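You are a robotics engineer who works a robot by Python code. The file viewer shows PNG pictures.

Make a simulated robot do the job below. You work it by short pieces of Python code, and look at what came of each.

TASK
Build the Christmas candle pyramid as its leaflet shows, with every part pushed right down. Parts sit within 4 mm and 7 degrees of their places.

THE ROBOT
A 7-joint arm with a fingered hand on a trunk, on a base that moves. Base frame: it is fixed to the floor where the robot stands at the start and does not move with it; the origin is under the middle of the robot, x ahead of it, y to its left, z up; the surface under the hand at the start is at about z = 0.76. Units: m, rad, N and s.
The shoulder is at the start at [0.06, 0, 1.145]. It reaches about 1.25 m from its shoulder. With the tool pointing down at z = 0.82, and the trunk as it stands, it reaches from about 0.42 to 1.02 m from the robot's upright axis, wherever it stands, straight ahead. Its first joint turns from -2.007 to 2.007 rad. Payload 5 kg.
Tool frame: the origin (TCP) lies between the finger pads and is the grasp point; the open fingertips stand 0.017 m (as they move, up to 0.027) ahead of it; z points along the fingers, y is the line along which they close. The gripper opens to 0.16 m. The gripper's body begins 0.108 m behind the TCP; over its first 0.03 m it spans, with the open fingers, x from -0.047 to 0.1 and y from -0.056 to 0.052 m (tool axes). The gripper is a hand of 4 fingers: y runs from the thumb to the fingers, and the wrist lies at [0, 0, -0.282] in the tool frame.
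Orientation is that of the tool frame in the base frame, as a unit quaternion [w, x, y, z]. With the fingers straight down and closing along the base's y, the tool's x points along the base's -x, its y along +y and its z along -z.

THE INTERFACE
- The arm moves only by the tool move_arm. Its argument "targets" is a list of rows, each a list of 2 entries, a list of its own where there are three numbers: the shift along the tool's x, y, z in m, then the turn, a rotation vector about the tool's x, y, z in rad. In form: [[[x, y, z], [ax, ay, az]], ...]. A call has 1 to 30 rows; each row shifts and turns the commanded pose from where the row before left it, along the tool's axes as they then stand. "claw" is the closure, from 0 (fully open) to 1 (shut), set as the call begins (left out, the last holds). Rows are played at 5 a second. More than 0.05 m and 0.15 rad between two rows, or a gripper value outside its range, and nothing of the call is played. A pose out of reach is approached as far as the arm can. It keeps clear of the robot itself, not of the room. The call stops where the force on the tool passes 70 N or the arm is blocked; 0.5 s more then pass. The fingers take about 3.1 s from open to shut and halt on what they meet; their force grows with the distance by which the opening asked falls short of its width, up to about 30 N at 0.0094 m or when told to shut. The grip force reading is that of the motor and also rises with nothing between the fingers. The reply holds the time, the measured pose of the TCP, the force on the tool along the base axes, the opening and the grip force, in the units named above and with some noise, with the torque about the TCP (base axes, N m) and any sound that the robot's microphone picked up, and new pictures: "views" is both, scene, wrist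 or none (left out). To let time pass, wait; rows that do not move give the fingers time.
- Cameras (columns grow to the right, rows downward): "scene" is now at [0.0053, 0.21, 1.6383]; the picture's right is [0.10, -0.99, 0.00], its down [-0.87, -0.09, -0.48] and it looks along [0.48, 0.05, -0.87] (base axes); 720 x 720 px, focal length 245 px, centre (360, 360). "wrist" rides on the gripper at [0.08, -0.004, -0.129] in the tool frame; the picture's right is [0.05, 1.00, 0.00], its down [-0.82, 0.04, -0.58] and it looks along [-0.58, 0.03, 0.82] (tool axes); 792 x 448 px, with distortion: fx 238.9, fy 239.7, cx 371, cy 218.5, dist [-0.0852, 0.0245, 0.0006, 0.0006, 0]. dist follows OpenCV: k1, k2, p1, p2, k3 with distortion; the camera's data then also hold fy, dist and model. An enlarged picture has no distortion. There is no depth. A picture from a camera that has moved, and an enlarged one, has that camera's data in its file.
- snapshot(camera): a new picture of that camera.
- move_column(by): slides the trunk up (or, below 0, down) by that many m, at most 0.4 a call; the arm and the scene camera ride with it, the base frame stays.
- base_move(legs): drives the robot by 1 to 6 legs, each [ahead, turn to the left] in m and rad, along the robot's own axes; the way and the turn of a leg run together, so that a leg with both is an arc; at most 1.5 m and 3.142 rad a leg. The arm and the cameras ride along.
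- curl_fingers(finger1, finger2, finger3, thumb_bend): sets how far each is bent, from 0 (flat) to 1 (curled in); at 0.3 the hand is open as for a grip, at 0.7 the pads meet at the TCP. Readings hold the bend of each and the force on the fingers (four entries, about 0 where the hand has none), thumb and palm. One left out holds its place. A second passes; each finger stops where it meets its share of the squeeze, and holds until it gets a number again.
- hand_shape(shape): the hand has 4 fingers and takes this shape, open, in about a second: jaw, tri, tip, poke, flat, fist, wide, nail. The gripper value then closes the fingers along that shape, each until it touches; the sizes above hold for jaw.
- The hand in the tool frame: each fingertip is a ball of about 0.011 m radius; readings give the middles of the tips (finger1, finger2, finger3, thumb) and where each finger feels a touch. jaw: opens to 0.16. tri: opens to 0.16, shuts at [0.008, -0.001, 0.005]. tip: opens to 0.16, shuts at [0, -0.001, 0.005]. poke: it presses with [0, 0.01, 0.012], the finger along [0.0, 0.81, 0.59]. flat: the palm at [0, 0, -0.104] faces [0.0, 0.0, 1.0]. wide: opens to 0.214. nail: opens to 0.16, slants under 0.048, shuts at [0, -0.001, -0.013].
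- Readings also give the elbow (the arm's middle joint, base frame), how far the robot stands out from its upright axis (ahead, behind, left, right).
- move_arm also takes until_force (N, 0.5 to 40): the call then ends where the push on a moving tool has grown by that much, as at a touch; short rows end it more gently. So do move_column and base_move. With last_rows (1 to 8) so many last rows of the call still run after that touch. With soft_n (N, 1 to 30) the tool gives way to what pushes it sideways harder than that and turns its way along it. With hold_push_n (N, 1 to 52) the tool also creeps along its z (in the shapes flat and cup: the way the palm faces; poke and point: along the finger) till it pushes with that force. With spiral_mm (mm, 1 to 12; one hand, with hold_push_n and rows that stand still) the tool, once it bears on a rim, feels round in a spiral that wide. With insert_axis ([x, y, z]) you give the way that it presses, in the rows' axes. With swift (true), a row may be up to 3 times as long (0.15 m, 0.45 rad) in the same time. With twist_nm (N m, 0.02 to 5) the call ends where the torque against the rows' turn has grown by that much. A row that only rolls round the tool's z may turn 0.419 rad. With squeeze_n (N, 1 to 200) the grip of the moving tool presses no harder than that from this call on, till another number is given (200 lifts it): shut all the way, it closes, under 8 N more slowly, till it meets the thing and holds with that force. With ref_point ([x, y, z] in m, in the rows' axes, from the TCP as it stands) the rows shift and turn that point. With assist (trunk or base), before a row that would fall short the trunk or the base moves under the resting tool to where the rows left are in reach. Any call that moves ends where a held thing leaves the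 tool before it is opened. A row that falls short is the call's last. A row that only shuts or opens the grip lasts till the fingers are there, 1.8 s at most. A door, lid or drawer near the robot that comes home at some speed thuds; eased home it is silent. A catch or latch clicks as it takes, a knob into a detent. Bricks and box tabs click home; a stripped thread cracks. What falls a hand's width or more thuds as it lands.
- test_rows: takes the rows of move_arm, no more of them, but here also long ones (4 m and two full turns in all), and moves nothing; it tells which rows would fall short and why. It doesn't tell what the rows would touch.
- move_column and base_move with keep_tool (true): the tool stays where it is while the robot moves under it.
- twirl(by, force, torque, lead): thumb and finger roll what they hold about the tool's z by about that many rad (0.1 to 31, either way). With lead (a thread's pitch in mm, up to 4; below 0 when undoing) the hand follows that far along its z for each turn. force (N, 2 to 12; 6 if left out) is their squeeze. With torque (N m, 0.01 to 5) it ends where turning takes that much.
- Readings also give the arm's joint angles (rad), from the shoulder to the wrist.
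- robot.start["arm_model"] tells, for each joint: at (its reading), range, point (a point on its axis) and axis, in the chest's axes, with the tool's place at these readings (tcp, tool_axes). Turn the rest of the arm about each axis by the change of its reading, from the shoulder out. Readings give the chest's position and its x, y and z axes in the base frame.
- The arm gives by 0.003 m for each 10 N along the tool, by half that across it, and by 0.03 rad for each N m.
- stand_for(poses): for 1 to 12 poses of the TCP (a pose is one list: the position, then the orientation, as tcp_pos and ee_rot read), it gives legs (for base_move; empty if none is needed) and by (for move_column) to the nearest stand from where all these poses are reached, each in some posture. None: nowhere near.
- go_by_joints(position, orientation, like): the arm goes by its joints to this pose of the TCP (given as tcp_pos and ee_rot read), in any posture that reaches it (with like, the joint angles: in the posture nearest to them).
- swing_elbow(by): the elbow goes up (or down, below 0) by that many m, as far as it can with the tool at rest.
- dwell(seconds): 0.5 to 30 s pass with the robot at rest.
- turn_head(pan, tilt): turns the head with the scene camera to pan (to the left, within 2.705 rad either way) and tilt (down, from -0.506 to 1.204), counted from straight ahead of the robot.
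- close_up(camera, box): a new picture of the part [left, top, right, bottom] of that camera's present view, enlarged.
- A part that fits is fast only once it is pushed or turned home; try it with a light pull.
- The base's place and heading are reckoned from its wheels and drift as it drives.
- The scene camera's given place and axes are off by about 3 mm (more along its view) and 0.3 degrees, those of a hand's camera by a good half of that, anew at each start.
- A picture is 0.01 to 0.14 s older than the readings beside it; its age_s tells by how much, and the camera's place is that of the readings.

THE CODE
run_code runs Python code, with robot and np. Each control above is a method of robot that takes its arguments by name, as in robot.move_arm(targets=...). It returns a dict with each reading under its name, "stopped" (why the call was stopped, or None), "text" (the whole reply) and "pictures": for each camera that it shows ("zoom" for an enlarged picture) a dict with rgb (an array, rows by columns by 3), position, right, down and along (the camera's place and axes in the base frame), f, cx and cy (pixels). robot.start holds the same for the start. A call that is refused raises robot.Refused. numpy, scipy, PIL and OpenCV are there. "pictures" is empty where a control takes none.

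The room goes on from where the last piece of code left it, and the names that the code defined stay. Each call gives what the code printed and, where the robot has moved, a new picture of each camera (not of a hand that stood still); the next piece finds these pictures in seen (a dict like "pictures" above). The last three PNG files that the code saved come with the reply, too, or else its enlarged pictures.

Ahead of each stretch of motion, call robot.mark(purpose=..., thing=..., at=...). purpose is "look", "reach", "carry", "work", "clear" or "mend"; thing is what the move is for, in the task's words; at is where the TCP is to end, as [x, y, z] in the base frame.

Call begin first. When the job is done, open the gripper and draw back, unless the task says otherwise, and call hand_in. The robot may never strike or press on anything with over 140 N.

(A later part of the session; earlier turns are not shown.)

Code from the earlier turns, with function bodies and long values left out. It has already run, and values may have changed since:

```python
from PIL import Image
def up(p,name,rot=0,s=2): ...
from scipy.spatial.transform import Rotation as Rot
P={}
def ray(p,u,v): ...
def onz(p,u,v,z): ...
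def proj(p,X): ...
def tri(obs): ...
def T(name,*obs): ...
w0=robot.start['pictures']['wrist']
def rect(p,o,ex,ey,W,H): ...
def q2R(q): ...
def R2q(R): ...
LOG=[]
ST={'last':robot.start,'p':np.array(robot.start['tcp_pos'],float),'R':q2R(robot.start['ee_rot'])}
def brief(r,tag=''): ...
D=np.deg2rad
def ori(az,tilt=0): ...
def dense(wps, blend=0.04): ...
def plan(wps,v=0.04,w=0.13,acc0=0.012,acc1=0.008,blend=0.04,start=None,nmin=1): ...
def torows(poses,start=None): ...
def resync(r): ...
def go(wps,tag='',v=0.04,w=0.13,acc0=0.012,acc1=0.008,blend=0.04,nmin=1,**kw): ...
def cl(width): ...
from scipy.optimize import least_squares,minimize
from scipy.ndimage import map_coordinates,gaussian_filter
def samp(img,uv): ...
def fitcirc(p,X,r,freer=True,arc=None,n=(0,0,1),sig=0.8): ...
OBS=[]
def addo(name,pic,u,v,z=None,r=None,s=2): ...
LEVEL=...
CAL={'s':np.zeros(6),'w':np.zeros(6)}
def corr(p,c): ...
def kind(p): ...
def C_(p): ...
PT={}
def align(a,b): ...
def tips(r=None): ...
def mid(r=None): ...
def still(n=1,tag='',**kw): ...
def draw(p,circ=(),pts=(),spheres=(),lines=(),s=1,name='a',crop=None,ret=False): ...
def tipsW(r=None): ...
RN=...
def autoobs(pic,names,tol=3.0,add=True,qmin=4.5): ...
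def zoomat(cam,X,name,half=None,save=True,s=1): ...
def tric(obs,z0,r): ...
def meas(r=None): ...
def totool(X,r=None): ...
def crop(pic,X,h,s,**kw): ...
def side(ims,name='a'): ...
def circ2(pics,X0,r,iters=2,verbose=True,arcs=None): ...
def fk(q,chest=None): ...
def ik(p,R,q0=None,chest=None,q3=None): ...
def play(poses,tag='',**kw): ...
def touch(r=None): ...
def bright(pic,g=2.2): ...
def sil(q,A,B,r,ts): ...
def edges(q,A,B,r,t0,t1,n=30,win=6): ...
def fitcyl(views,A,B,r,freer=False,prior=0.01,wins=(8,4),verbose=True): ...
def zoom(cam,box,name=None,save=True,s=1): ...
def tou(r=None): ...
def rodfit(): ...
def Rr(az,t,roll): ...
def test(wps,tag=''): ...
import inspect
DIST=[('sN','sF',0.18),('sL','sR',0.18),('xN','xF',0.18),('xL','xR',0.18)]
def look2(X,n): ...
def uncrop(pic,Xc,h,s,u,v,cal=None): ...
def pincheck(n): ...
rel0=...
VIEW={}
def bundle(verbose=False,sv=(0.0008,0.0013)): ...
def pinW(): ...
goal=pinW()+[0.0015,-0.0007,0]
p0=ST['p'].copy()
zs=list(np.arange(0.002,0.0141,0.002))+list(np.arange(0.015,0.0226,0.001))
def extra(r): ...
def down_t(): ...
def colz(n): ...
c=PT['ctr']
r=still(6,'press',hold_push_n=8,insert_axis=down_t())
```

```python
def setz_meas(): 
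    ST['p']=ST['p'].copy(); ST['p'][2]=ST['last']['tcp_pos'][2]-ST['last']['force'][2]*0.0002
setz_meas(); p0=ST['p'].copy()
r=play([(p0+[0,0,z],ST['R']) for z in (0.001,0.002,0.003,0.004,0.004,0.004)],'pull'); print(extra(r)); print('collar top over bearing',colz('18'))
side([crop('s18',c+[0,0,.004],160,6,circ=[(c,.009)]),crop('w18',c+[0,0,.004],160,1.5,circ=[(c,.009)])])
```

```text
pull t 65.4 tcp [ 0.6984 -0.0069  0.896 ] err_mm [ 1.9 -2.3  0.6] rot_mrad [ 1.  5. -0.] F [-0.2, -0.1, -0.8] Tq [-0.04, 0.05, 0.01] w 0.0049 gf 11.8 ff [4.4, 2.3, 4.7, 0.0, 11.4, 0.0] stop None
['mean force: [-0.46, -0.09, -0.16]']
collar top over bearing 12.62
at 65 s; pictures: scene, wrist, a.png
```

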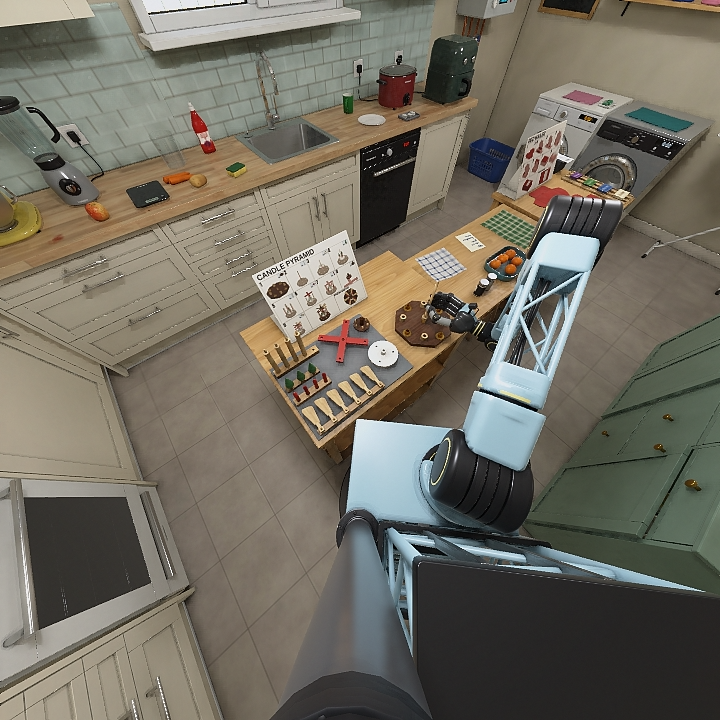

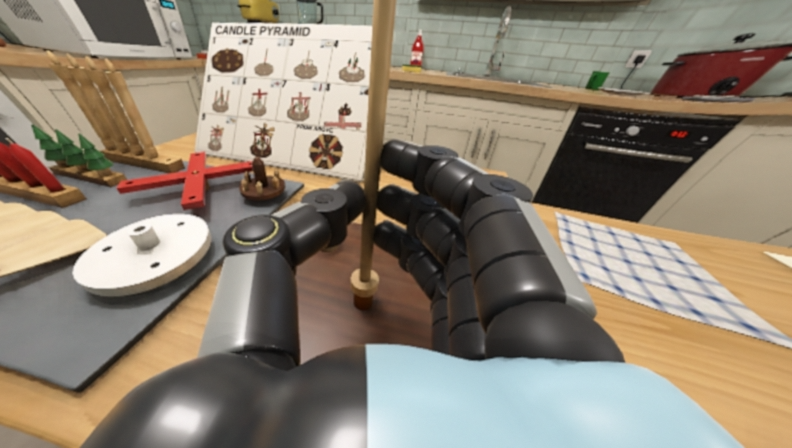

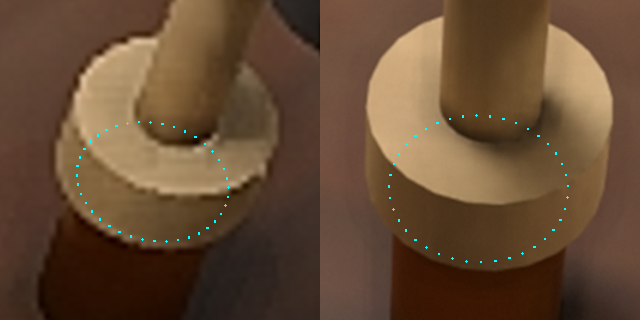

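```python
def local(pic,names):
    """camera with its rotation nudged so that the named circles fit (differential measure)"""
    q=C_(pic);H,W=q['rgb'].shape[:2];ds=[]
    for n in names:
        u,v=proj(q,PT[n]); m=RN[n]*q['f']/np.linalg.norm(PT[n]-q['position'])*1.5+3
        if not(m<u<W-m and m<v<H-m): continue
        C=PT[n]
        for sg in (2.5,0.8): C,rr,ql=fitcirc(q,C,RN[n],freer=False,sig=sg)
        if ql>7: ds.append(proj(q,C)-[u,v])
    if ds:
        d=np.median(ds,axis=0); q=dict(q); q['cx']+=d[0]; q['cy']+=d[1]
    return q,np.round(ds,1).tolist()
for pic in ['s16','s17','s18']:
    q,ds=local(pic,['sN','sL','sF','cNL','cFL']); best=None
    for z0 in (0.010,0.012,0.014,0.016):
        C,rr,ql=fitcirc(q,c+[0,0,z0],.012,freer=False)
        if best is None or ql>best[1]: best=(C,ql)
    o,d=ray(q,*proj(q,best[0])); t=np.linalg.lstsq(np.c_[d,[0,0,-1]],c-o,rcond=None)[0]; print(pic,ds,round(t[1]*1000,2),round(best[1],1))
side([crop(p_,c+[0,0,-.004],160,6) for p_ in ['s16','s17','s18']])
```

```text
s16 [[-0.0, 0.5], [-0.1, 0.6], [-0.1, 0.5], [-0.0, 0.6], [-0.1, 0.6]] 12.41 7.3
s17 [[-0.1, 0.4], [-0.1, 0.5], [-0.1, 0.4], [-0.0, 0.5], [-0.1, 0.5]] 12.4 7.4
s18 [[-0.1, 0.4], [-0.2, 0.5], [-0.1, 0.4], [-0.1, 0.4], [-0.1, 0.4]] 12.81 7.3
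at 65 s; pictures: a.png
```

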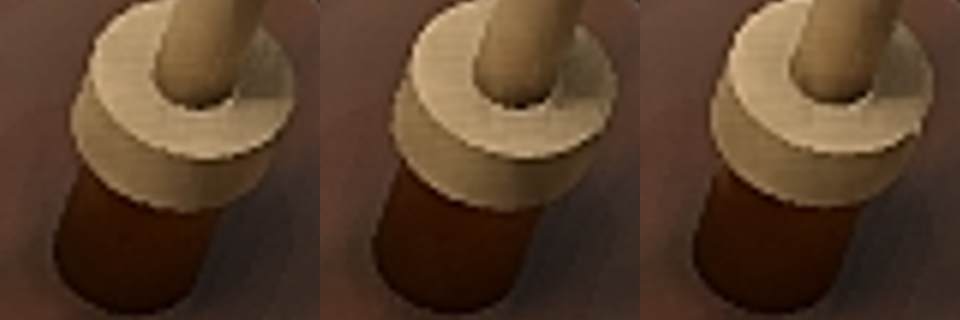

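```python
def collar_h(n='19'):
    zoomat('scene',c+[0,0,0.02],'s'+n,save=False); q,ds=local('s'+n,['sN','sL','sF','cNL','cFL']); best=None
    for z0 in (0.010,0.012,0.014,0.016,0.018):
        C,rr,ql=fitcirc(q,c+[0,0,z0],.012,freer=False)
        if best is None or ql>best[1]: best=(C,ql)
    o,d=ray(q,*proj(q,best[0])); t=np.linalg.lstsq(np.c_[d,[0,0,-1]],c-o,rcond=None)[0]; return round(t[1]*1000,2)
p0=ST['p'].copy()
r=play([(p0+[0,0,z],ST['R']) for z in (0.001,0.002,0.003,0.003,0.003)],'pull',until_force=3); print(extra(r),collar_h())
Image.new('RGB',(8,8)).save('a.png')
```

```text
pull t 66.6 tcp [ 0.6994 -0.0059  0.898 ] err_mm [ 2.9 -1.3 -0.4] rot_mrad [5. 7. 1.] F [0.0, -0.5, 0.4] Tq [0.0, 0.02, 0.0] w 0.0049 gf 12.3 ff [4.3, 2.3, 4.5, 0.0, 11.3, 0.0] stop None
['mean force: [-0.22, -0.21, -0.74]'] 16.07
at 67 s; pictures: scene, wrist, a.png
```

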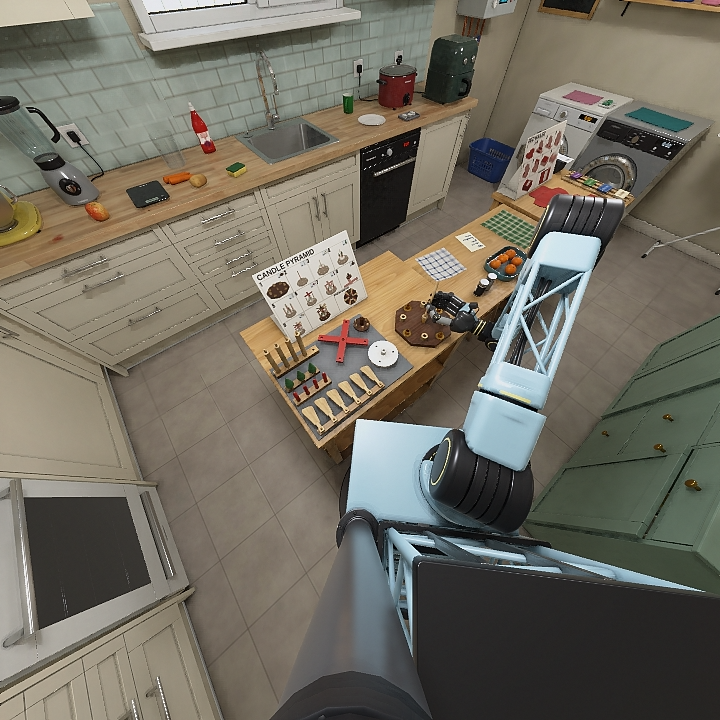

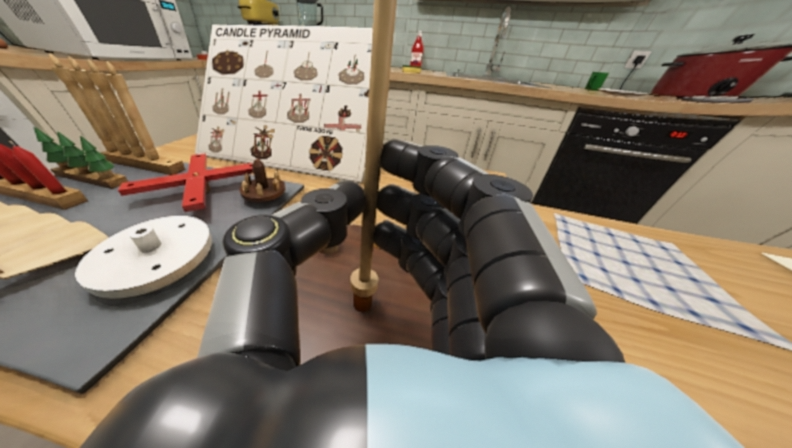

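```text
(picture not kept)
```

```python
p0=ST['p'].copy()
r=play([(p0+[0,0,-z],ST['R']) for z in (0.0015,0.003,0.004)],'down',squeeze_n=26); 
r=still(10,'press',hold_push_n=20,insert_axis=down_t()); print(extra(r),touch(),collar_h())
Image.new('RGB',(8,8)).save('a.png')
```

```text
down t 67.5 tcp [ 0.6994 -0.0072  0.8944] err_mm [ 2.9 -2.6  0. ] rot_mrad [ 3.  5. -2.] F [0.3, -0.9, 0.6] Tq [0.01, 0.0, 0.0] w 0.0046 gf 25.9 ff [8.6, 6.0, 9.2, 0.0, 23.7, 0.0] stop None
press t 69.7 tcp [ 0.6991 -0.0063  0.8936] err_mm [ 2.6 -1.7 -0.8] rot_mrad [10. -1.  2.] F [-0.7, -0.5, 20.9] Tq [0.05, 0.04, -0.01] w 0.004 gf 26.0 ff [8.9, 6.5, 8.6, 0.0, 24.9, 0.0] stop None
['mean force: [-0.44, -0.17, 17.66]']  [[0.0308, 0.0037, 0.0065], [0.0, 0.0033, 0.0052], [-0.03, 0.0035, 0.0061], [-0.0003, -0.006, 0.0046]] 12.44
at 70 s; pictures: scene, wrist, a.png
```

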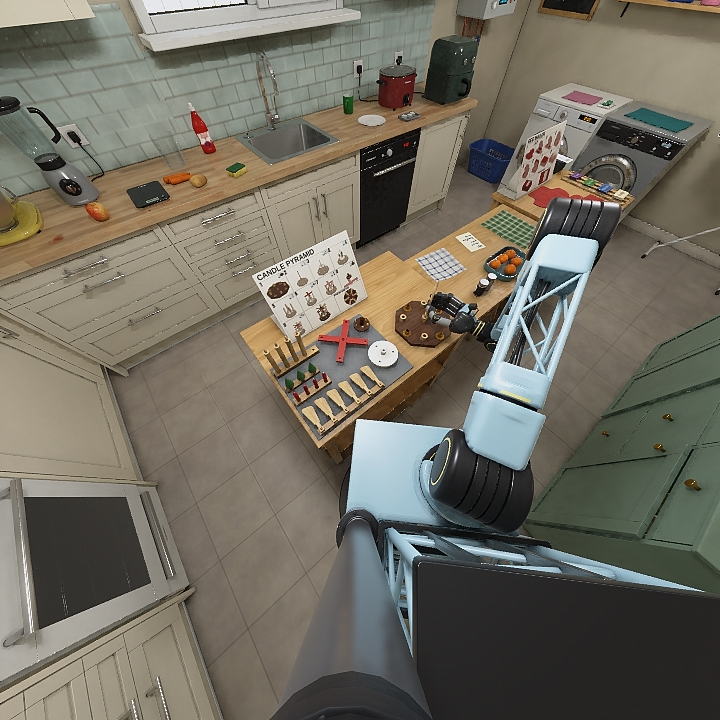

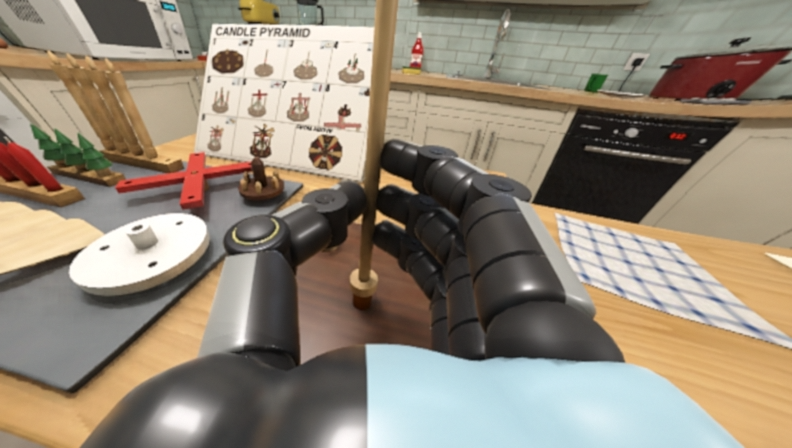

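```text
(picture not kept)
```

```python
ST['p']=ST['p']+[0,0,-0.0008-0.006]; p0=ST['p'].copy()
r=play([(p0+[0,0,z],ST['R']) for z in (0.002,0.004,0.006,0.0075,0.0085,0.0085,0.0085)],'ease'); print(extra(r),collar_h())
Image.new('RGB',(8,8)).save('a.png')
```

```text
ease t 71.2 tcp [ 0.7001 -0.0059  0.8963] err_mm [ 3.6 -1.3  0.2] rot_mrad [ 4.  6. -0.] F [-0.3, 0.1, 0.1] Tq [0.05, 0.01, 0.0] w 0.004 gf 26.0 ff [9.0, 6.7, 8.4, 0.0, 24.5, 0.1] stop None
['mean force: [-0.3, 0.22, -0.5]'] 14.82
at 71 s; pictures: scene, wrist, a.png
```

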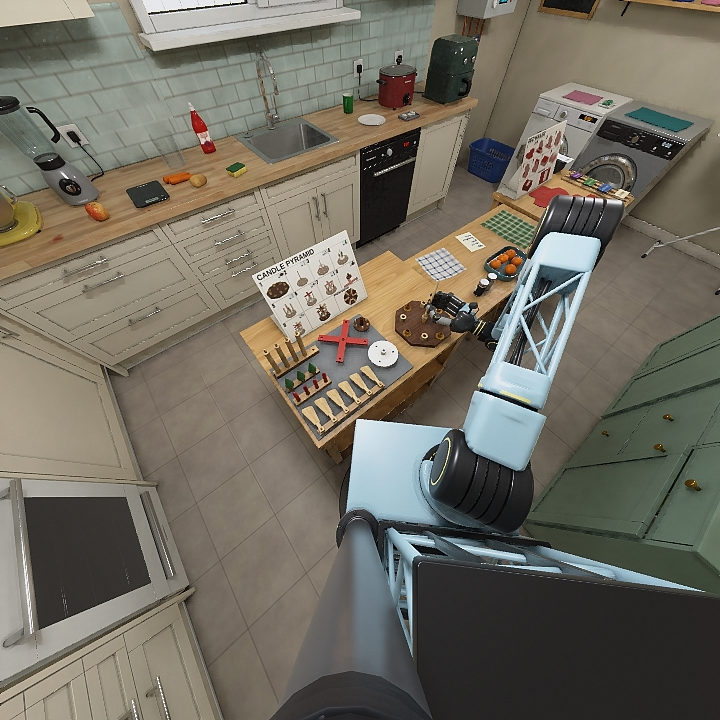

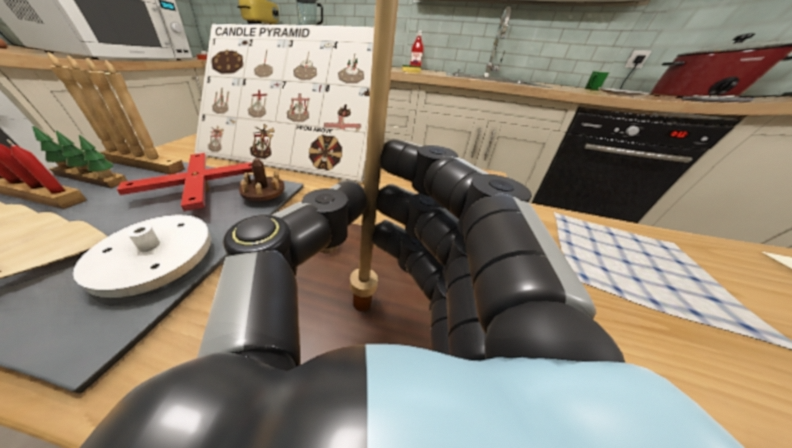

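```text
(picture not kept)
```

```python
p0=ST['p'].copy(); r=play([(p0+[0,0,-z],ST['R']) for z in (0.0015,0.0028)],'set')
wt=dict(w0); Rm0=q2R(robot.start['ee_rot']); wt=C_(w0); wt=dict(wt)
for k in('right','down','along'): wt[k]=Rm0.inv().apply(wt[k])
wt['position']=np.array([0.0802,-0.0036,-0.1292])
def onx(p,u,v,x): o,d=ray(p,u,v); return np.round((o+d*(x-o[0])/d[0])*1000)
for nm,u,v,x in [('T mid open',213,240,.0145),('T mid .054',213,239,.0145),('T dist .054',281,198,.0135),('T mid .033',232,235,.0145),('T dist .033',301,198,.0135),('F dist .033',436,202,.012),('T mid shut',255,231,.0145),('T dist shut',316,199,.0135),('F dist shut',419,201,.012),('F dist .054',457,202,.012),('F1 mid jaw .05',525,190,.043),('F1 dist jaw .05',475,156,.042),('F1 mid jaw shut',497,184,.043),('F1 dist shut',436,152,.042),('F1 mid spare shut',555,199,.043),('F1 dist spare shut',545,164,.042),('F1 mid spare open',593,209,.043),('F1 dist spare open',593,175,.042)]:
    print(nm,onx(wt,u,v,x),end=' | ')
print()
dH=PT['dH']; Rd=ori(180,35); gd=np.array([dH[0],dH[1],dH[2]-0.0085]); tcpd=gd-Rd.apply([0,-0.0005,0.005]); print(gd,tcpd)
p0=ST['p'].copy();R0=ST['R']
wpsD=[(p0-R0.apply([0,0,0.06])+[0,0,0.02],R0,0.04),([0.62,-0.07,0.99],Rr(230,70,140),0.06),([0.57,0.03,0.99],Rr(205,45,60),0.06),(tcpd+[0,0,0.11],Rd,0.06),(tcpd+[0,0,0.04],Rd)]
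test(wpsD+[(tcpd,Rd),(tcpd+[0,0,0.23],Rd),([0.70,0,1.05],Rd),([0.70,0,0.84],Rd)])
```

```text
set t 71.9 tcp [ 0.7003 -0.0063  0.8939] err_mm [ 3.8 -1.7  0.6] rot_mrad [ 4.  6. -0.] F [0.4, 1.4, -0.2] Tq [0.05, 0.03, 0.0] w 0.004 gf 26.0 ff [9.0, 6.7, 8.3, 0.1, 24.5, 0.1] stop None
T mid open [ 14. -66. -57.] | T mid .054 [ 14. -66. -56.] | T dist .054 [ 13. -49. -19.] | T mid .033 [ 14. -60. -53.] | T dist .033 [ 13. -38. -19.] | F dist .033 [ 12.  37. -14.] | T mid shut [ 14. -51. -49.] | T dist shut [ 13. -30. -19.] | F dist shut [ 12.  27. -14.] | F dist .054 [ 12.  49. -13.] | F1 mid jaw .05 [ 43.  54. -55.] | F1 dist jaw .05 [ 42.  49. -19.] | F1 mid jaw shut [ 43.  45. -51.] | F1 dist shut [ 42.  30. -17.] | F1 mid spare shut [ 43.  63. -60.] | F1 dist spare shut [ 42.  83. -23.] | F1 mid spare open [ 43.  73. -65.] | F1 dist spare open [ 42. 101. -33.] | 
[0.5177 0.1669 0.8044] [0.5148 0.1674 0.8085]
 would fall short: row 3, 4, 5, 6, 7 (row 3: joint 4 at its end (1 is at the shoulder); short by 0.015 m and 0.14 rad; another posture of the arm reaches the last pose; with assist the robot looks for a place from which the rows ar
at 72 s; pictures: scene, wrist
```

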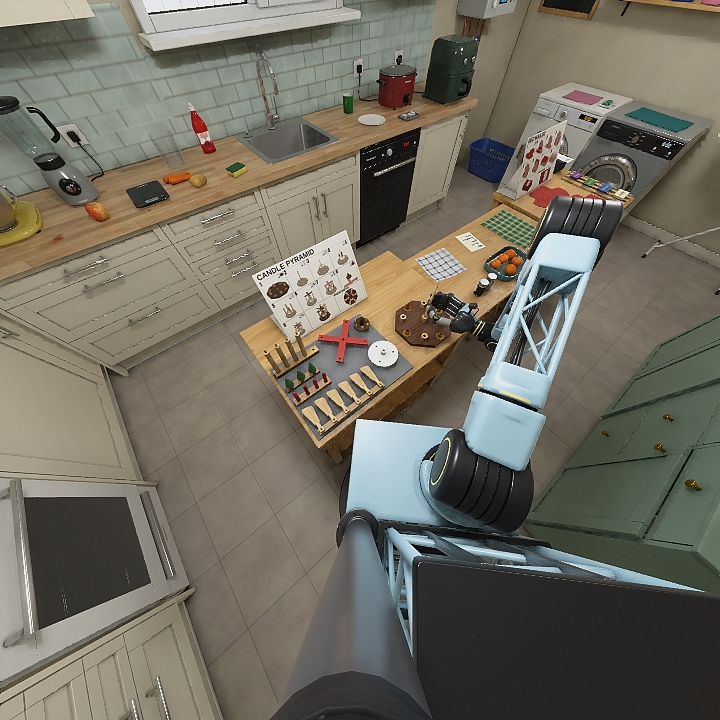

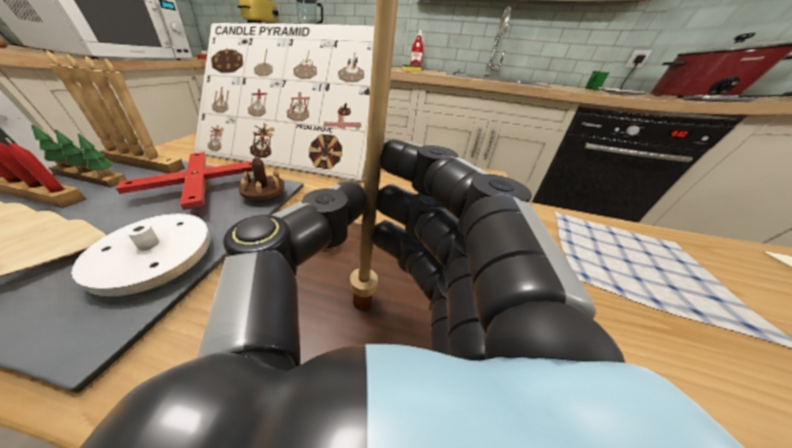

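```python
Rd=ori(90,35); tcpd=gd-Rd.apply([0,-0.0005,0.005]); print(tcpd)
wpsD=[(p0-R0.apply([0,0,0.07])+[0,0,0.02],R0,0.04),([0.59,-0.07,0.97],ori(70,-55),0.06),([0.52,0.06,0.97],ori(82,-5),0.06),(tcpd+[0,0.01,0.10],ori(90,30),0.05),(tcpd+[0,0,0.04],Rd)]
ok=test(wpsD+[(tcpd,Rd),(tcpd+[0,0,0.15],Rd),([0.70,0,1.06],Rd),([0.70,0,0.84],Rd)])
if ok:
    robot.mark(purpose='clear',thing='shaft',at=wpsD[0][0].tolist())
    r=robot.hand_shape(shape='tip'); brief(r,'open')
    robot.mark(purpose='reach',thing='disc',at=tcpd.tolist())
    poses=plan(wpsD,v=0.04,w=0.14,acc0=0.008); print(len(poses))
    r=play(poses[:6],'back',claw=cl(0.15)) if False else None
    r=play(poses,'to disc',claw=cl(0.10)); print(r['joint angles'],extra(r))
    zoom('wrist',[230,60,510,260],'w20',save=True,s=1.3); zoomat('scene',c+[0,0,0.1],'s20',s=1.3)
```

```text
[0.5182 0.1698 0.8085]
 every row is in reach
open t 72.8 tcp [ 0.7004 -0.0065  0.8937] err_mm [ 3.9 -1.9  0.4] rot_mrad [ 3.  5. -5.] F [-0.3, -0.1, 0.3] Tq [0.01, 0.0, 0.02] w 0.1584 gf 0.0 ff [0.0, 0.0, 0.0, 0.0, 0.1, 0.0] stop None
24
to disc t 79.1 tcp [0.522  0.1667 0.8509] err_mm [ 3.8 -3.1  2.4] rot_mrad [ 2.  4. -7.] F [0.2, 0.8, 0.2] Tq [0.04, 0.0, -0.02] w 0.0996 gf 0.0 ff [0.1, 0.0, 0.0, 0.1, 0.0, 0.0] stop None
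[-1.541, 1.374, -1.293, 2.054, -2.26, -1.031, 2.948] []
at 79 s; pictures: scene, wrist, w20.png, s20.png
```

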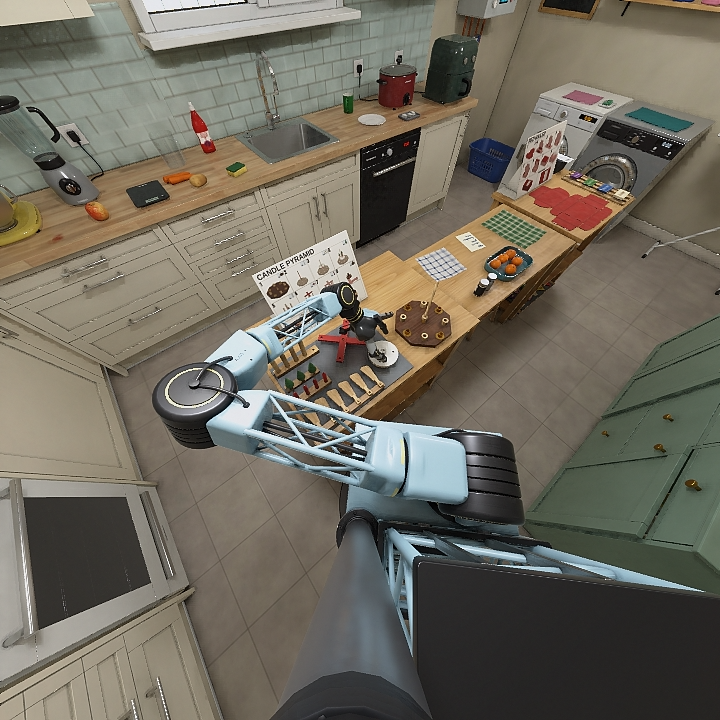

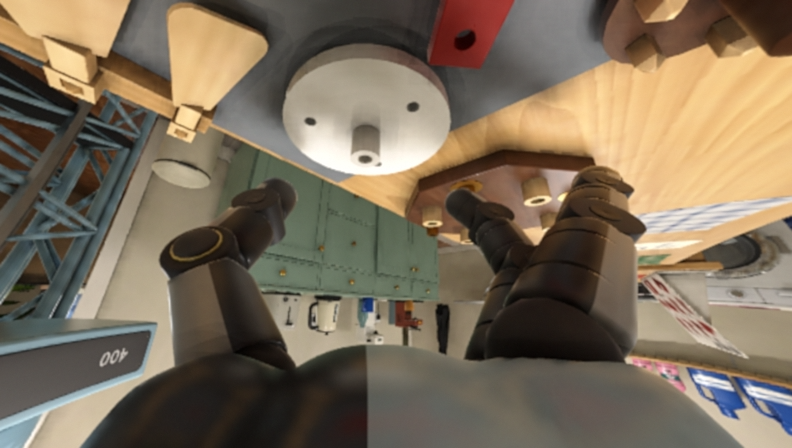

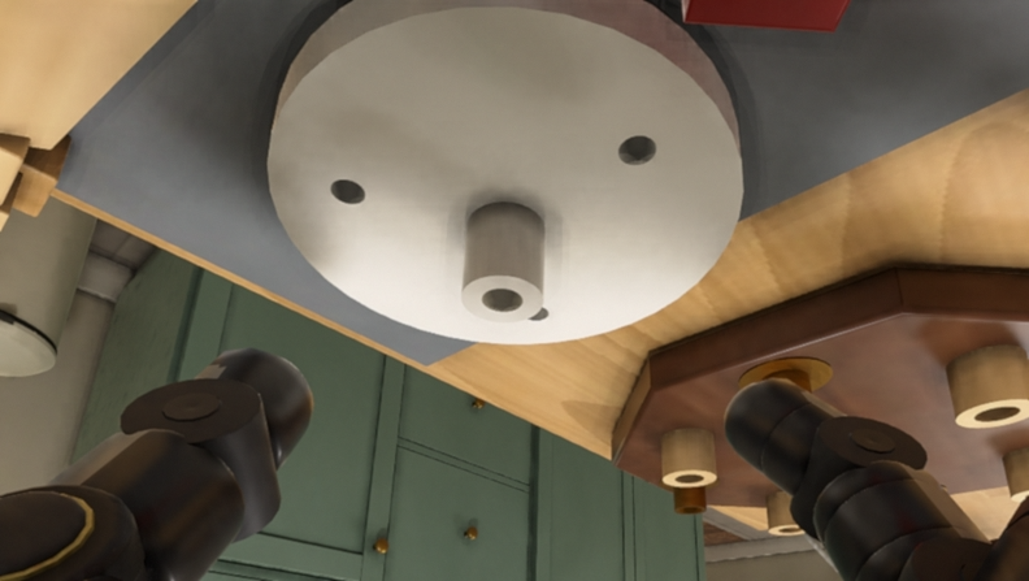

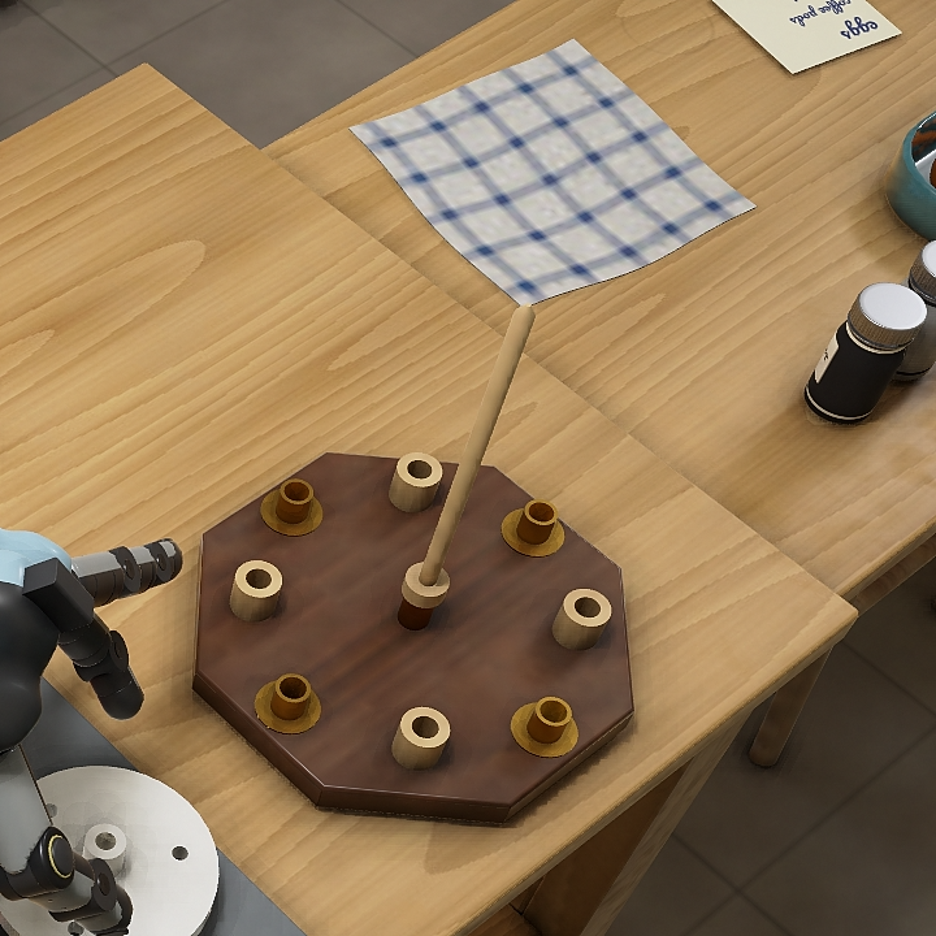

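```python
MP=np.array([0.0802,-0.0036,-0.1292]); MR=Rot.from_rotvec([0.0035,-0.0016,0.0032])*rel0
def camR(q): return Rot.from_matrix(np.array([q['right'],q['down'],q['along']]).T)
def withpose(p,pos,R):
    q=dict(p); q['position']=np.array(pos); q['right'],q['down'],q['along']=R.as_matrix().T; q['fixed']=True; return q
def C_(p):
    if isinstance(p,str): p=P[p]
    return p if p.get('fixed') else corr(p,CAL[kind(p)])
def prior_tool(pic):
    q=C_(pic); Rc=camR(q)*MR.inv(); pc=q['position']-Rc.apply(MP); pm,Rm=meas()
    R=Rc*Rot.from_rotvec((Rc.inv()*Rm).as_rotvec()*0.5); return (pc+pm)/2,R
def locate(items,verbose=True,qmin=7):
    """items: [(pic,[landmarks])] of the wrist camera at this stop -> true tool pose; pictures get the fitted pose"""
    p,R=prior_tool(items[0][0]); x=np.zeros(6)
    def cam(pic,x): Rt=Rot.from_rotvec(x[3:])*R; return withpose(P[pic],p+x[:3]+Rt.apply(MP),Rt*MR)
    for it in range(2):
        ob=[]
        for pic,names in items:
            q=cam(pic,x);H,W=q['rgb'].shape[:2]
            for n in names:
                u,v=proj(q,PT[n]); m=RN[n]*q['f']/((PT[n]-q['position'])@q['along'])*1.3+3
                if not(m<u<W-m and m<v<H-m): continue
                C=PT[n]
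                for sg in ((3,0.8) if it==0 else (0.8,)): C,rr,ql=fitcirc(q,C,RN[n],freer=False,sig=sg)
                if ql>qmin: ob.append((pic,n,proj(q,C)))
        def f(x): return np.r_[np.concatenate([(proj(cam(pic,x),PT[n])-uv)/(0.3+0.00015*P[pic]['f']/np.linalg.norm(PT[n]-p)) for pic,n,uv in ob]+[np.zeros(0)]),x[:3]/0.0008,x[3:]/0.0012]
        s=least_squares(f,x,x_scale=1e-3,loss='soft_l1');x=s.x
    for pic,_ in items: P[pic]=cam(pic,x)
    pt,Rt=p+x[:3],Rot.from_rotvec(x[3:])*R
    if verbose: print('locate',[o[1] for o in ob],'maxres',np.round(np.abs(s.fun[:-6]).max(),1) if ob else None,'true',pt,'-reading',np.round(1000*(pt-meas()[0]),1),'-cmd',np.round(1000*(pt-ST['p']),1),np.round(1000*(Rt*ST['R'].inv()).as_rotvec()))
    return pt,Rt
def adopt(pt,Rt,k=1.0):
    ST['p']=ST['p']+k*(pt-ST['p']); ST['R']=Rot.from_rotvec((Rt*ST['R'].inv()).as_rotvec()*k)*ST['R']
zoom('wrist',[400,0,620,230],'w20b',save=False)
pt,Rt=locate([('w20',['dH','d1','d2','d3','sN','sL']),('w20b',['xR'])]); adopt(pt,Rt)
q,ds=local('s20',['sN','sL','sF','sR']); P['s20']=dict(q,fixed=True); print(ds)
A,B,_=fitcyl([('s20',0.05,0.93)],c+[0,0,.0124],c+[0,0,.208],0.004965,prior=0.002); print(A-c,B-c)
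draw('w20',circ=[(PT[k],RN[k]) for k in ['dH','d1','d2','d3','sN','sL']]+[(PT['dH'],.011),([*PT['dH'][:2],PT['d1'][2]],.0625),([*PT['dH'][:2],PT['d1'][2]-.012],.0625)],s=1.3)
print(fk(ST['last']['joint angles'])[2][[3,5]])
```

```text
locate ['dH', 'd1', 'd3', 'sN', 'sL'] maxres 0.5 true [0.5225 0.1713 0.8487] -reading [ 0.5  4.6 -2.2] -cmd [4.3 1.5 0.2] [ 2.  3. -7.]
[[0.2, 0.3], [0.1, 0.3], [0.2, 0.2], [0.2, 0.3]]
cyl n [50] med res 0.04 dia 9.93
[-0.     -0.0001  0.0124] [-0.0001 -0.0001  0.208 ]
[[0.116  0.4908 1.232 ]
 [0.5231 0.3292 1.0825]]
at 79 s; pictures: a.png
```

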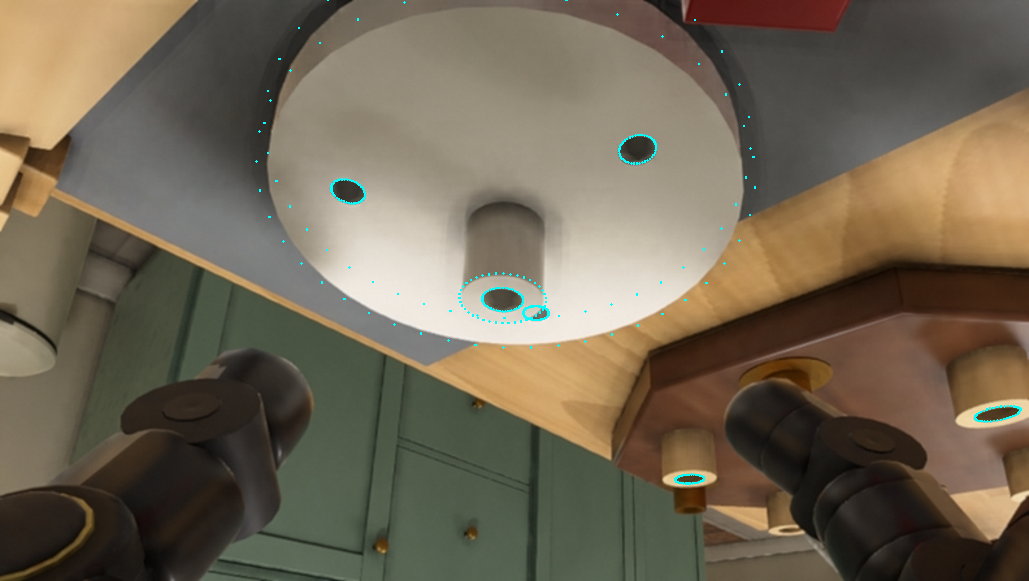

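```python
def toolcam(pic,mp=None,mr=None): return withpose(P[pic],MP if mp is None else mp,MR if mr is None else mr)
def logat(tag,k=0): return [l for t,l in LOG if t==tag][k]
FT=[('w3',logat('down',0),[1,3]),('w20',logat('to disc'),[1,3]),('f3',logat('hover',0),[0,1,2,3]),('f5d',logat('onto'),[0,1,2,3]),('f4d',[l for t,l in LOG if t=='col'][1],[0,1,2,3])]
def ballring(q,C,r,ang):
    n=C-q['position'];d=np.linalg.norm(n);n=n/d;e1=np.cross(q['down'],n);e1/=np.linalg.norm(e1);e2=np.cross(n,e1)
    s=r/d;return C-n*r*s+r*np.sqrt(1-s*s)*(np.outer(np.cos(ang),e1)+np.outer(np.sin(ang),e2))
rad={'T':0.0135,'F':0.0105}; mp=MP.copy()
for it,win in enumerate((14,7,4)):
    E=[]
    for pic,l,ids in FT:
        q=toolcam(pic,mp); img=gaussian_filter(np.log(q['rgb'].astype(float)+20),(1,1,0))
        for i in ids:
            C=np.array(l['fingertips'][i]); k='T' if i==3 else 'F'
            ang=D(np.linspace(-85,35,20)) if i==3 else D(np.linspace(140,255,20))
            uv=proj(q,ballring(q,C,rad[k],ang)); c0=proj(q,C); pts=[]
            for p_ in uv:
                nr=(p_-c0)/np.linalg.norm(p_-c0); ss=np.arange(-win,win+.1,.25)*q['f']/1000
                g=np.gradient(samp(img,p_+np.outer(ss,nr)).mean(1)); j=np.argmax(g)
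                if 0<j<len(ss)-1: pts.append(p_+nr*ss[j])
            E.append((pic,i,C,k,np.array(pts)))
    def f(x):
        res=[]
        for j,(pic,i,C,k,pts) in enumerate(E):
            q=toolcam(pic,x[:3]); Cj=C+x[5+3*j:8+3*j]; r_=x[3] if k=='T' else x[4]
            for p_ in pts:
                o,d=ray(q,*p_); res.append((np.linalg.norm(np.cross(Cj-o,d))-r_)/0.0002)
        return np.r_[res,x[5:]/0.0005]
    s=least_squares(f,np.r_[mp,rad['T'],rad['F'],np.zeros(3*len(E))],x_scale=1e-3,loss='soft_l1'); mp=s.x[:3]; rad={'T':s.x[3],'F':s.x[4]}
    sd=np.sqrt(np.diag(np.linalg.inv(s.jac.T@s.jac)))[:5]
    print(mp*1000,rad,'sd',np.round(sd*1000,2),'med',np.median(np.abs(s.fun)))
ims=[]
for pic,l,ids in [FT[1],FT[3]]:
    ims.append(draw(toolcam(pic,mp),spheres=[(np.array(l['fingertips'][i]),rad['T' if i==3 else 'F']) for i in ids],ret=True,crop=(130,20,700,400)))
side(ims)
```

```text
[  80.9147   -4.6693 -129.387 ] {'T': np.float64(0.01245764611150455), 'F': np.float64(0.009797980301564858)} sd [0.4  0.21 0.65 0.14 0.11] med 0.385958737768215
[  81.3575   -4.8336 -130.1841] {'T': np.float64(0.012149741122347684), 'F': np.float64(0.009774954976140558)} sd [0.37 0.19 0.6  0.13 0.08] med 0.36918179257282996
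[  81.4683   -4.8543 -130.3666] {'T': np.float64(0.012080013365262262), 'F': np.float64(0.009755211745752208)} sd [0.36 0.19 0.6  0.16 0.09] med 0.347408984408739
at 79 s; pictures: a.png
```

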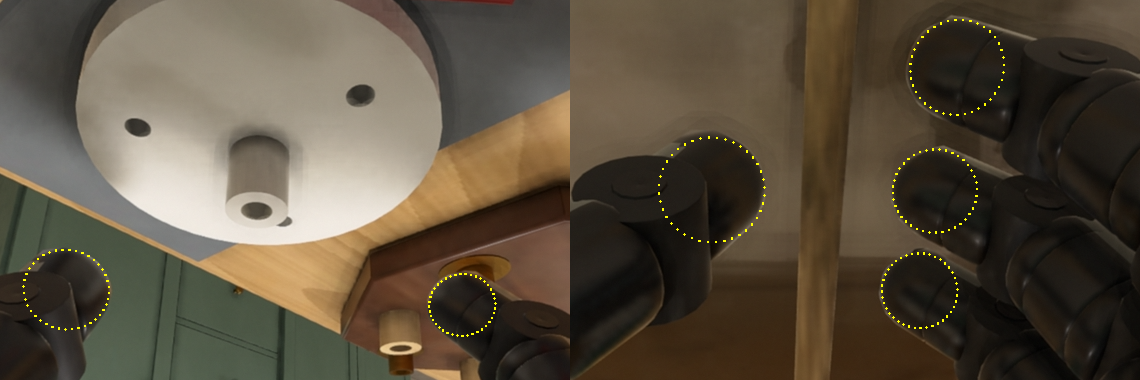

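```python
MP=np.array([0.0814,-0.0043,-0.1304])
zoom('wrist',[230,60,510,260],'w21',save=False); zoom('wrist',[400,0,620,125],'w21b',save=False); zoom('wrist',[400,150,560,240],'w21c',save=False)
for pic,names in [('w21',['dH','d1','d3']),('w21b',['xR']),('w21c',['sN','sL'])]:
    q=withpose(P[pic],P['w20']['position'],camR(P['w20']))
    for n in names:
        C=PT[n]
        for sg in (2.5,0.8): C,rr,ql=fitcirc(q,C,RN[n],freer=False,sig=sg)
        print(n,np.round(proj(q,C)-proj(q,PT[n]),1),round(ql,1),end=' | ')
        if ql>7: OBS.append((n,pic,*proj(q,C)))
src=inspect.getsource(bundle) if False else None
W0=np.array([-0.0004,-0.0002,-0.003])
def bundle(verbose=False,sv=(0.0011,0.0015)):
    names=sorted({o[0] for o in OBS}); pics=sorted({o[1] for o in OBS})
    key={};views=[]
    for k in pics:
        for v in views:
            if np.linalg.norm(P[v]['position']-P[k]['position'])<0.0005: key[k]=views.index(v);break
        else: views.append(k);key[k]=len(views)-1
    X0=np.array([PT[n] if n in PT else tri([(C_(o[1]),o[2],o[3]) for o in OBS if o[0]==n])[0] for n in names])
    idx={k:[i for i,o in enumerate(OBS) if o[1]==k] for k in pics}
    ni=np.array([names.index(o[0]) for o in OBS]); uv=np.array([o[2:] for o in OBS]); nv=len(views)
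    SV=np.array([[sv[0]]*3+[sv[1]]*3 if kind(P[v])=='w' else [.0003]*3+[.0003]*3 for v in views])
    def f(x):
        cs={'s':x[:6],'w':x[6:12]}; V=x[12:12+6*nv].reshape(nv,6); X=x[12+6*nv:].reshape(-1,3); res=np.zeros((len(OBS),2))
        for k in pics:
            q=corr(P[k],cs[kind(P[k])]+V[key[k]]); res[idx[k]]=(proj(q,X[ni[idx[k]]])-uv[idx[k]])/0.25
        pr=np.r_[x[:3]/np.array([.002,.002,.004]),x[3:6]/.004,(x[6:9]-W0)/.0006,x[9:12]/.0025,(V/SV).ravel()]
        lv=[(X[[names.index(n) for n in g],2]-X[[names.index(n) for n in g],2].mean())/.0001 for g in LEVEL]
        ds=[(np.linalg.norm(X[names.index(a)]-X[names.index(b)])-d)/.0001 for a,b,d in DIST]
        return np.r_[res.ravel(),pr,np.concatenate(lv),ds]
    s=least_squares(f,np.r_[CAL['s'],CAL['w'],np.zeros(6*nv),X0.ravel()],x_scale=1e-3,loss='soft_l1',f_scale=2)
    CAL['s'],CAL['w']=s.x[:6],s.x[6:12]
    for n,X in zip(names,s.x[12+6*nv:].reshape(-1,3)): PT[n]=X
    for v,e in zip(views,s.x[12:12+6*nv].reshape(nv,6)): VIEW[v]=e
    res=s.fun[:2*len(OBS)].reshape(-1,2)*0.25
    print('rms px',round(np.sqrt((res**2).mean()),2),'scene',np.round(CAL['s']*1000,1),'wrist',np.round(CAL['w']*1000,1))
    return views
views=bundle(); L0=[('start',robot.start)]+LOG; acc=[]
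for v in views:
    if kind(P[v])=='s': continue
    p=P[v]; l=min(L0,key=lambda l:np.linalg.norm(np.array(l[1]['tcp_pos'])+q2R(l[1]['ee_rot']).apply([0.08,-0.004,-0.129])-p['position']))[1];Rm=q2R(l['ee_rot'])
    q=corr(p,CAL['w']+VIEW[v]); e=np.r_[Rm.inv().apply(q['position']-np.array(l['tcp_pos'])),((Rm.inv()*camR(q))*rel0.inv()).as_rotvec()]; acc.append(e)
    print(v,np.round(VIEW[v]*1000,1),'in tool',np.round(1000*e,1))
MR=Rot.from_rotvec(np.mean(acc,0)[3:])*rel0
for n in sorted(PT): print(n,PT[n],end=' | ')
c=PT['ctr']; P['w22']=dict(P['w21']);P['w22b']=dict(P['w21b']);P['w22c']=dict(P['w21c'])
print(); pt,Rt=locate([('w22',['dH','d1','d3']),('w22b',['xR']),('w22c',['sN','sL'])]); adopt(pt,Rt)
Image.new('RGB',(8,8)).save('a.png')
```

```text
dH [-0.2  0.3] 9.1 | d1 [-0.2  0.6] 8.6 | d3 [-0.2  0.2] 10.1 | xR [-0.4  1.5] 4.7 | sN [-0.2 -0.7] 7.6 | sL [-0.4  0.3] 8.9 | rms px 0.16 scene [ 0.9 -3.7  1.9 -1.   0.6 -2. ] wrist [-0.4 -0.1 -3.  -1.7 -3.3 -0.5]
w11 [ 0.3 -0.2 -0.3  0.4 -0.8  0.9] in tool [  81.9   -4.5 -130.2    4.8   -1.6    4. ]
w13 [-0.9  0.1  1.8  0.4  0.2  0. ] in tool [  82.2   -4.4 -130.3    1.4   -2.3    4. ]
w21 [ 0.3  0.6 -0.4 -1.7 -0.4 -0.7] in tool [  84.4   -4.4 -130.5    3.1   -3.2    3. ]
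w2_base [ 0.4 -0.3 -0.3 -0.1 -0.3  0.4] in tool [  80.6   -3.7 -129.7    3.6   -3.     2. ]
w3 [-0.8  0.5 -0.7  1.   1.2 -1. ] in tool [  81.5   -4.2 -131.     2.8   -1.9    3.2]
w4 [ 0.1 -0.5 -0.8 -0.7 -0.8  0.2] in tool [  81.7   -3.8 -130.7    4.3   -1.6    2.8]
w7a [0.6 1.  0.4 0.6 0.9 0.9] in tool [  79.9   -4.8 -130.2    4.7   -0.3    4.1]
w_base [-0.1 -0.7  0.4 -0.6 -0.9 -0.9] in tool [  81.5   -4.6 -130.7    4.    -2.6    1.3]
cFL [0.7707 0.0695 0.7991] | cFR [ 0.7697 -0.0691  0.7991] | cNL [0.6322 0.0706 0.7991] | cNR [ 0.6312 -0.0681  0.7991] | collar [0.5061 0.4499 0.8021] | crack [0.3963 0.3739 0.7873] | ctr [0.7009 0.0007 0.8031] | d1 [0.5456 0.195  0.7921] | d2 [0.5267 0.1266 0.7921] | d3 [0.4769 0.1772 0.7921] | dH [0.5164 0.1663 0.8141] | k1s [0.4776 0.4773 0.9362] | k1t [0.4775 0.4771 0.9545] | k2s [0.4495 0.5058 0.9362] | k2t [0.4495 0.5056 0.9544] | k3s [0.4214 0.5343 0.9362] | k3t [0.4213 0.5341 0.9545] | k4s [0.3933 0.5629 0.9362] | k4t [0.3934 0.5627 0.9544] | matA [0.4809 0.0402 0.7664] | rackA [0.5064 0.4259 0.79  ] | sF [0.7909 0.     0.8031] | sL [0.7016 0.0907 0.8031] | sN [0.6109 0.0014 0.8031] | sR [ 0.7003 -0.0893  0.8031] | shaft [0.5082 0.4558 0.9982] | t1 [0.4114 0.4332 0.8544] | track [0.4369 0.4278 0.7811] | xC [0.56   0.3339 0.8002] | xF [0.6499 0.3331 0.8002] | xL [0.5608 0.4239 0.8002] | xN [0.4699 0.3346 0.8002] | xR [0.5592 0.2439 0.8002] | 
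locate ['dH', 'd1', 'd3', 'sN', 'sL'] maxres 0.4 true [0.522  0.169  0.8495] -reading [ 0.   2.3 -1.4] -cmd [-0.5 -2.3  0.8] [-0.  0.  0.]
at 79 s; pictures: a.png
```

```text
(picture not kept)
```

```python
dc=np.mean([PT[k] for k in('d1','d2','d3')],0); gd=np.array([*((dc+PT['dH'])/2)[:2],0.8068]); tcpd=gd-Rd.apply([0,-0.0005,0.005]); print(tcpd,ST['last']['fingertips'])
r=go([(tcpd+[0,0,0.015],Rd,0.012),(tcpd,Rd)],'onto',claw=cl(0.04),acc0=0.004,acc1=0.002,nmin=8); print(r['fingertips'],r['joint angles'])
zoom('wrist',[230,85,510,245],'w23',save=False); zoom('wrist',[420,170,580,260],'w23c',save=False)
pt,Rt=locate([('w23',['dH','d1','d3']),('w23c',['sN','sL'])])
print('hub in tool',np.round(1000*Rt.inv().apply(gd-pt),1))
draw('w23',circ=[(PT[k],RN[k]) for k in ['dH','d1','d3']]+[(PT['dH'],.011),(dc,.06)])
```

```text
[0.5169 0.1691 0.8109] [[0.0303, 0.1248, -0.0146], [-0.0001, 0.06, 0.0064], [-0.0305, 0.124, -0.0148], [0.0006, -0.0624, 0.0039]]
onto t 81.2 tcp [0.5162 0.1676 0.8104] err_mm [-0.7 -1.5 -0.5] rot_mrad [2. 1. 4.] F [-0.5, 0.6, 3.1] Tq [0.04, 0.07, 0.03] w 0.0305 gf 3.4 ff [0.0, 1.2, 0.0, 0.0, 3.2, 0.1] stop None
[[0.0306, 0.1155, -0.0073], [0.0011, 0.0173, 0.0029], [-0.0296, 0.1133, -0.0056], [0.0003, -0.0256, 0.0026]] [-1.557, 1.47, -1.279, 2.054, -2.15, -1.044, 2.909]
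locate [] maxres None true [0.5161 0.1687 0.81  ] -reading [-0.1  1.1 -0.4] -cmd [-0.9 -0.4 -0.9] [1. 2. 4.]
hub in tool [-0.2  0.4  4. ]
at 81 s; pictures: scene, wrist, a.png
```

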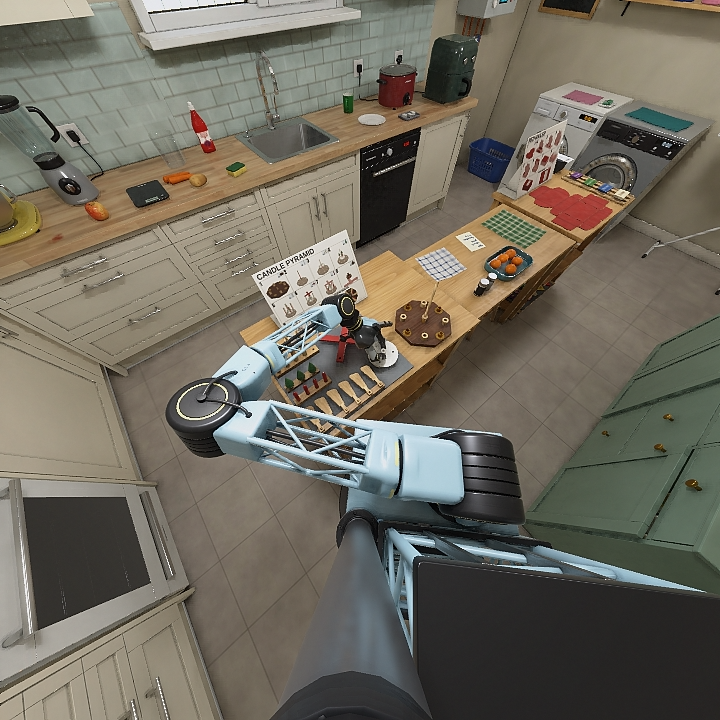

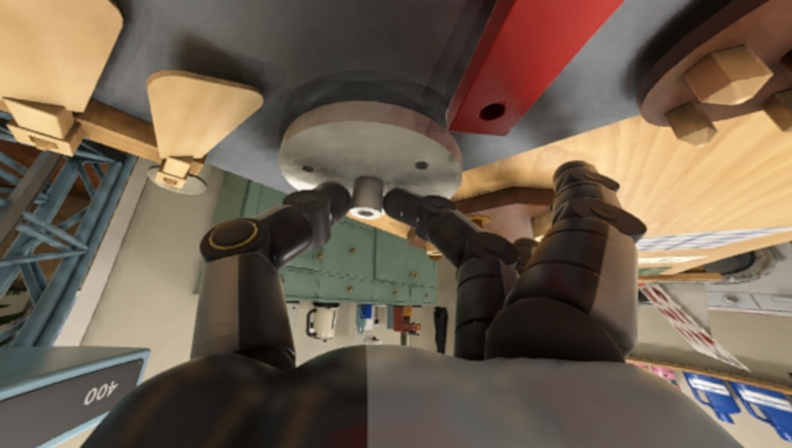

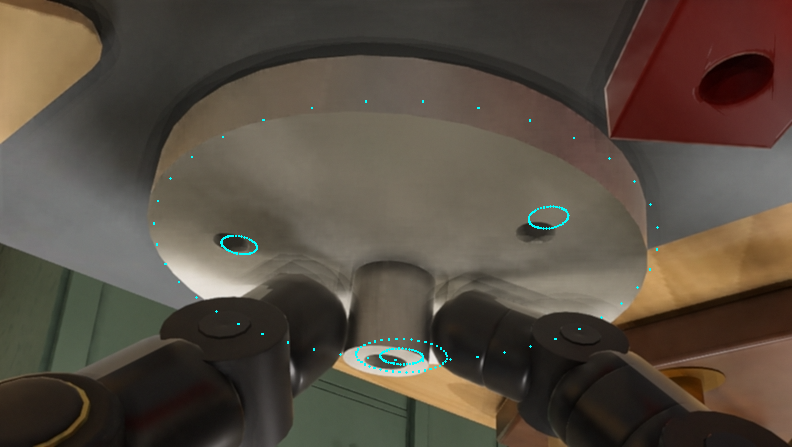

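```python
r=play([(ST['p']+[0.0005,0.0002,0.0022],ST['R'])]*2,'up'); print(r['fingertips'],touch())
zoom('wrist',[230,85,510,245],'w24',save=False)
pt,Rt=locate([('w24',['dH','d1','d3'])],qmin=5)
print('hub in tool',np.round(1000*Rt.inv().apply(gd-pt),1))
draw('w24',circ=[(PT[k],RN[k]) for k in ['dH','d1','d3']]+[(PT['dH'],.011),(dc,.06)])
```

```text
up t 82.4 tcp [0.5159 0.1683 0.8119] err_mm [-1.2 -0.9  0.3] rot_mrad [2. 1. 4.] F [-0.2, -1.0, 1.8] Tq [-0.03, 0.02, -0.03] w 0.0388 gf 0.0 ff [0.0, 0.5, 0.1, 0.1, 1.2, 0.0] stop stopped in row 2: the held thing left the tool; the commanded pose is now the measured one
[[0.0298, 0.1241, -0.0148], [0.0001, 0.0304, 0.0061], [-0.0296, 0.1239, -0.0149], [-0.0006, -0.0325, 0.0039]]  [-, [0.0064, 0.0293, 0.0186], -, [0.0087, -0.0367, 0.0186]]
locate ['dH', 'd1'] maxres 0.8 true [0.5183 0.1689 0.8117] -reading [ 2.4  0.6 -0.2] -cmd [ 1.2 -0.3  0.1] [1. 2. 3.]
hub in tool [ 0.7 -1.9  5.5]
at 82 s; pictures: scene, wrist, a.png
```

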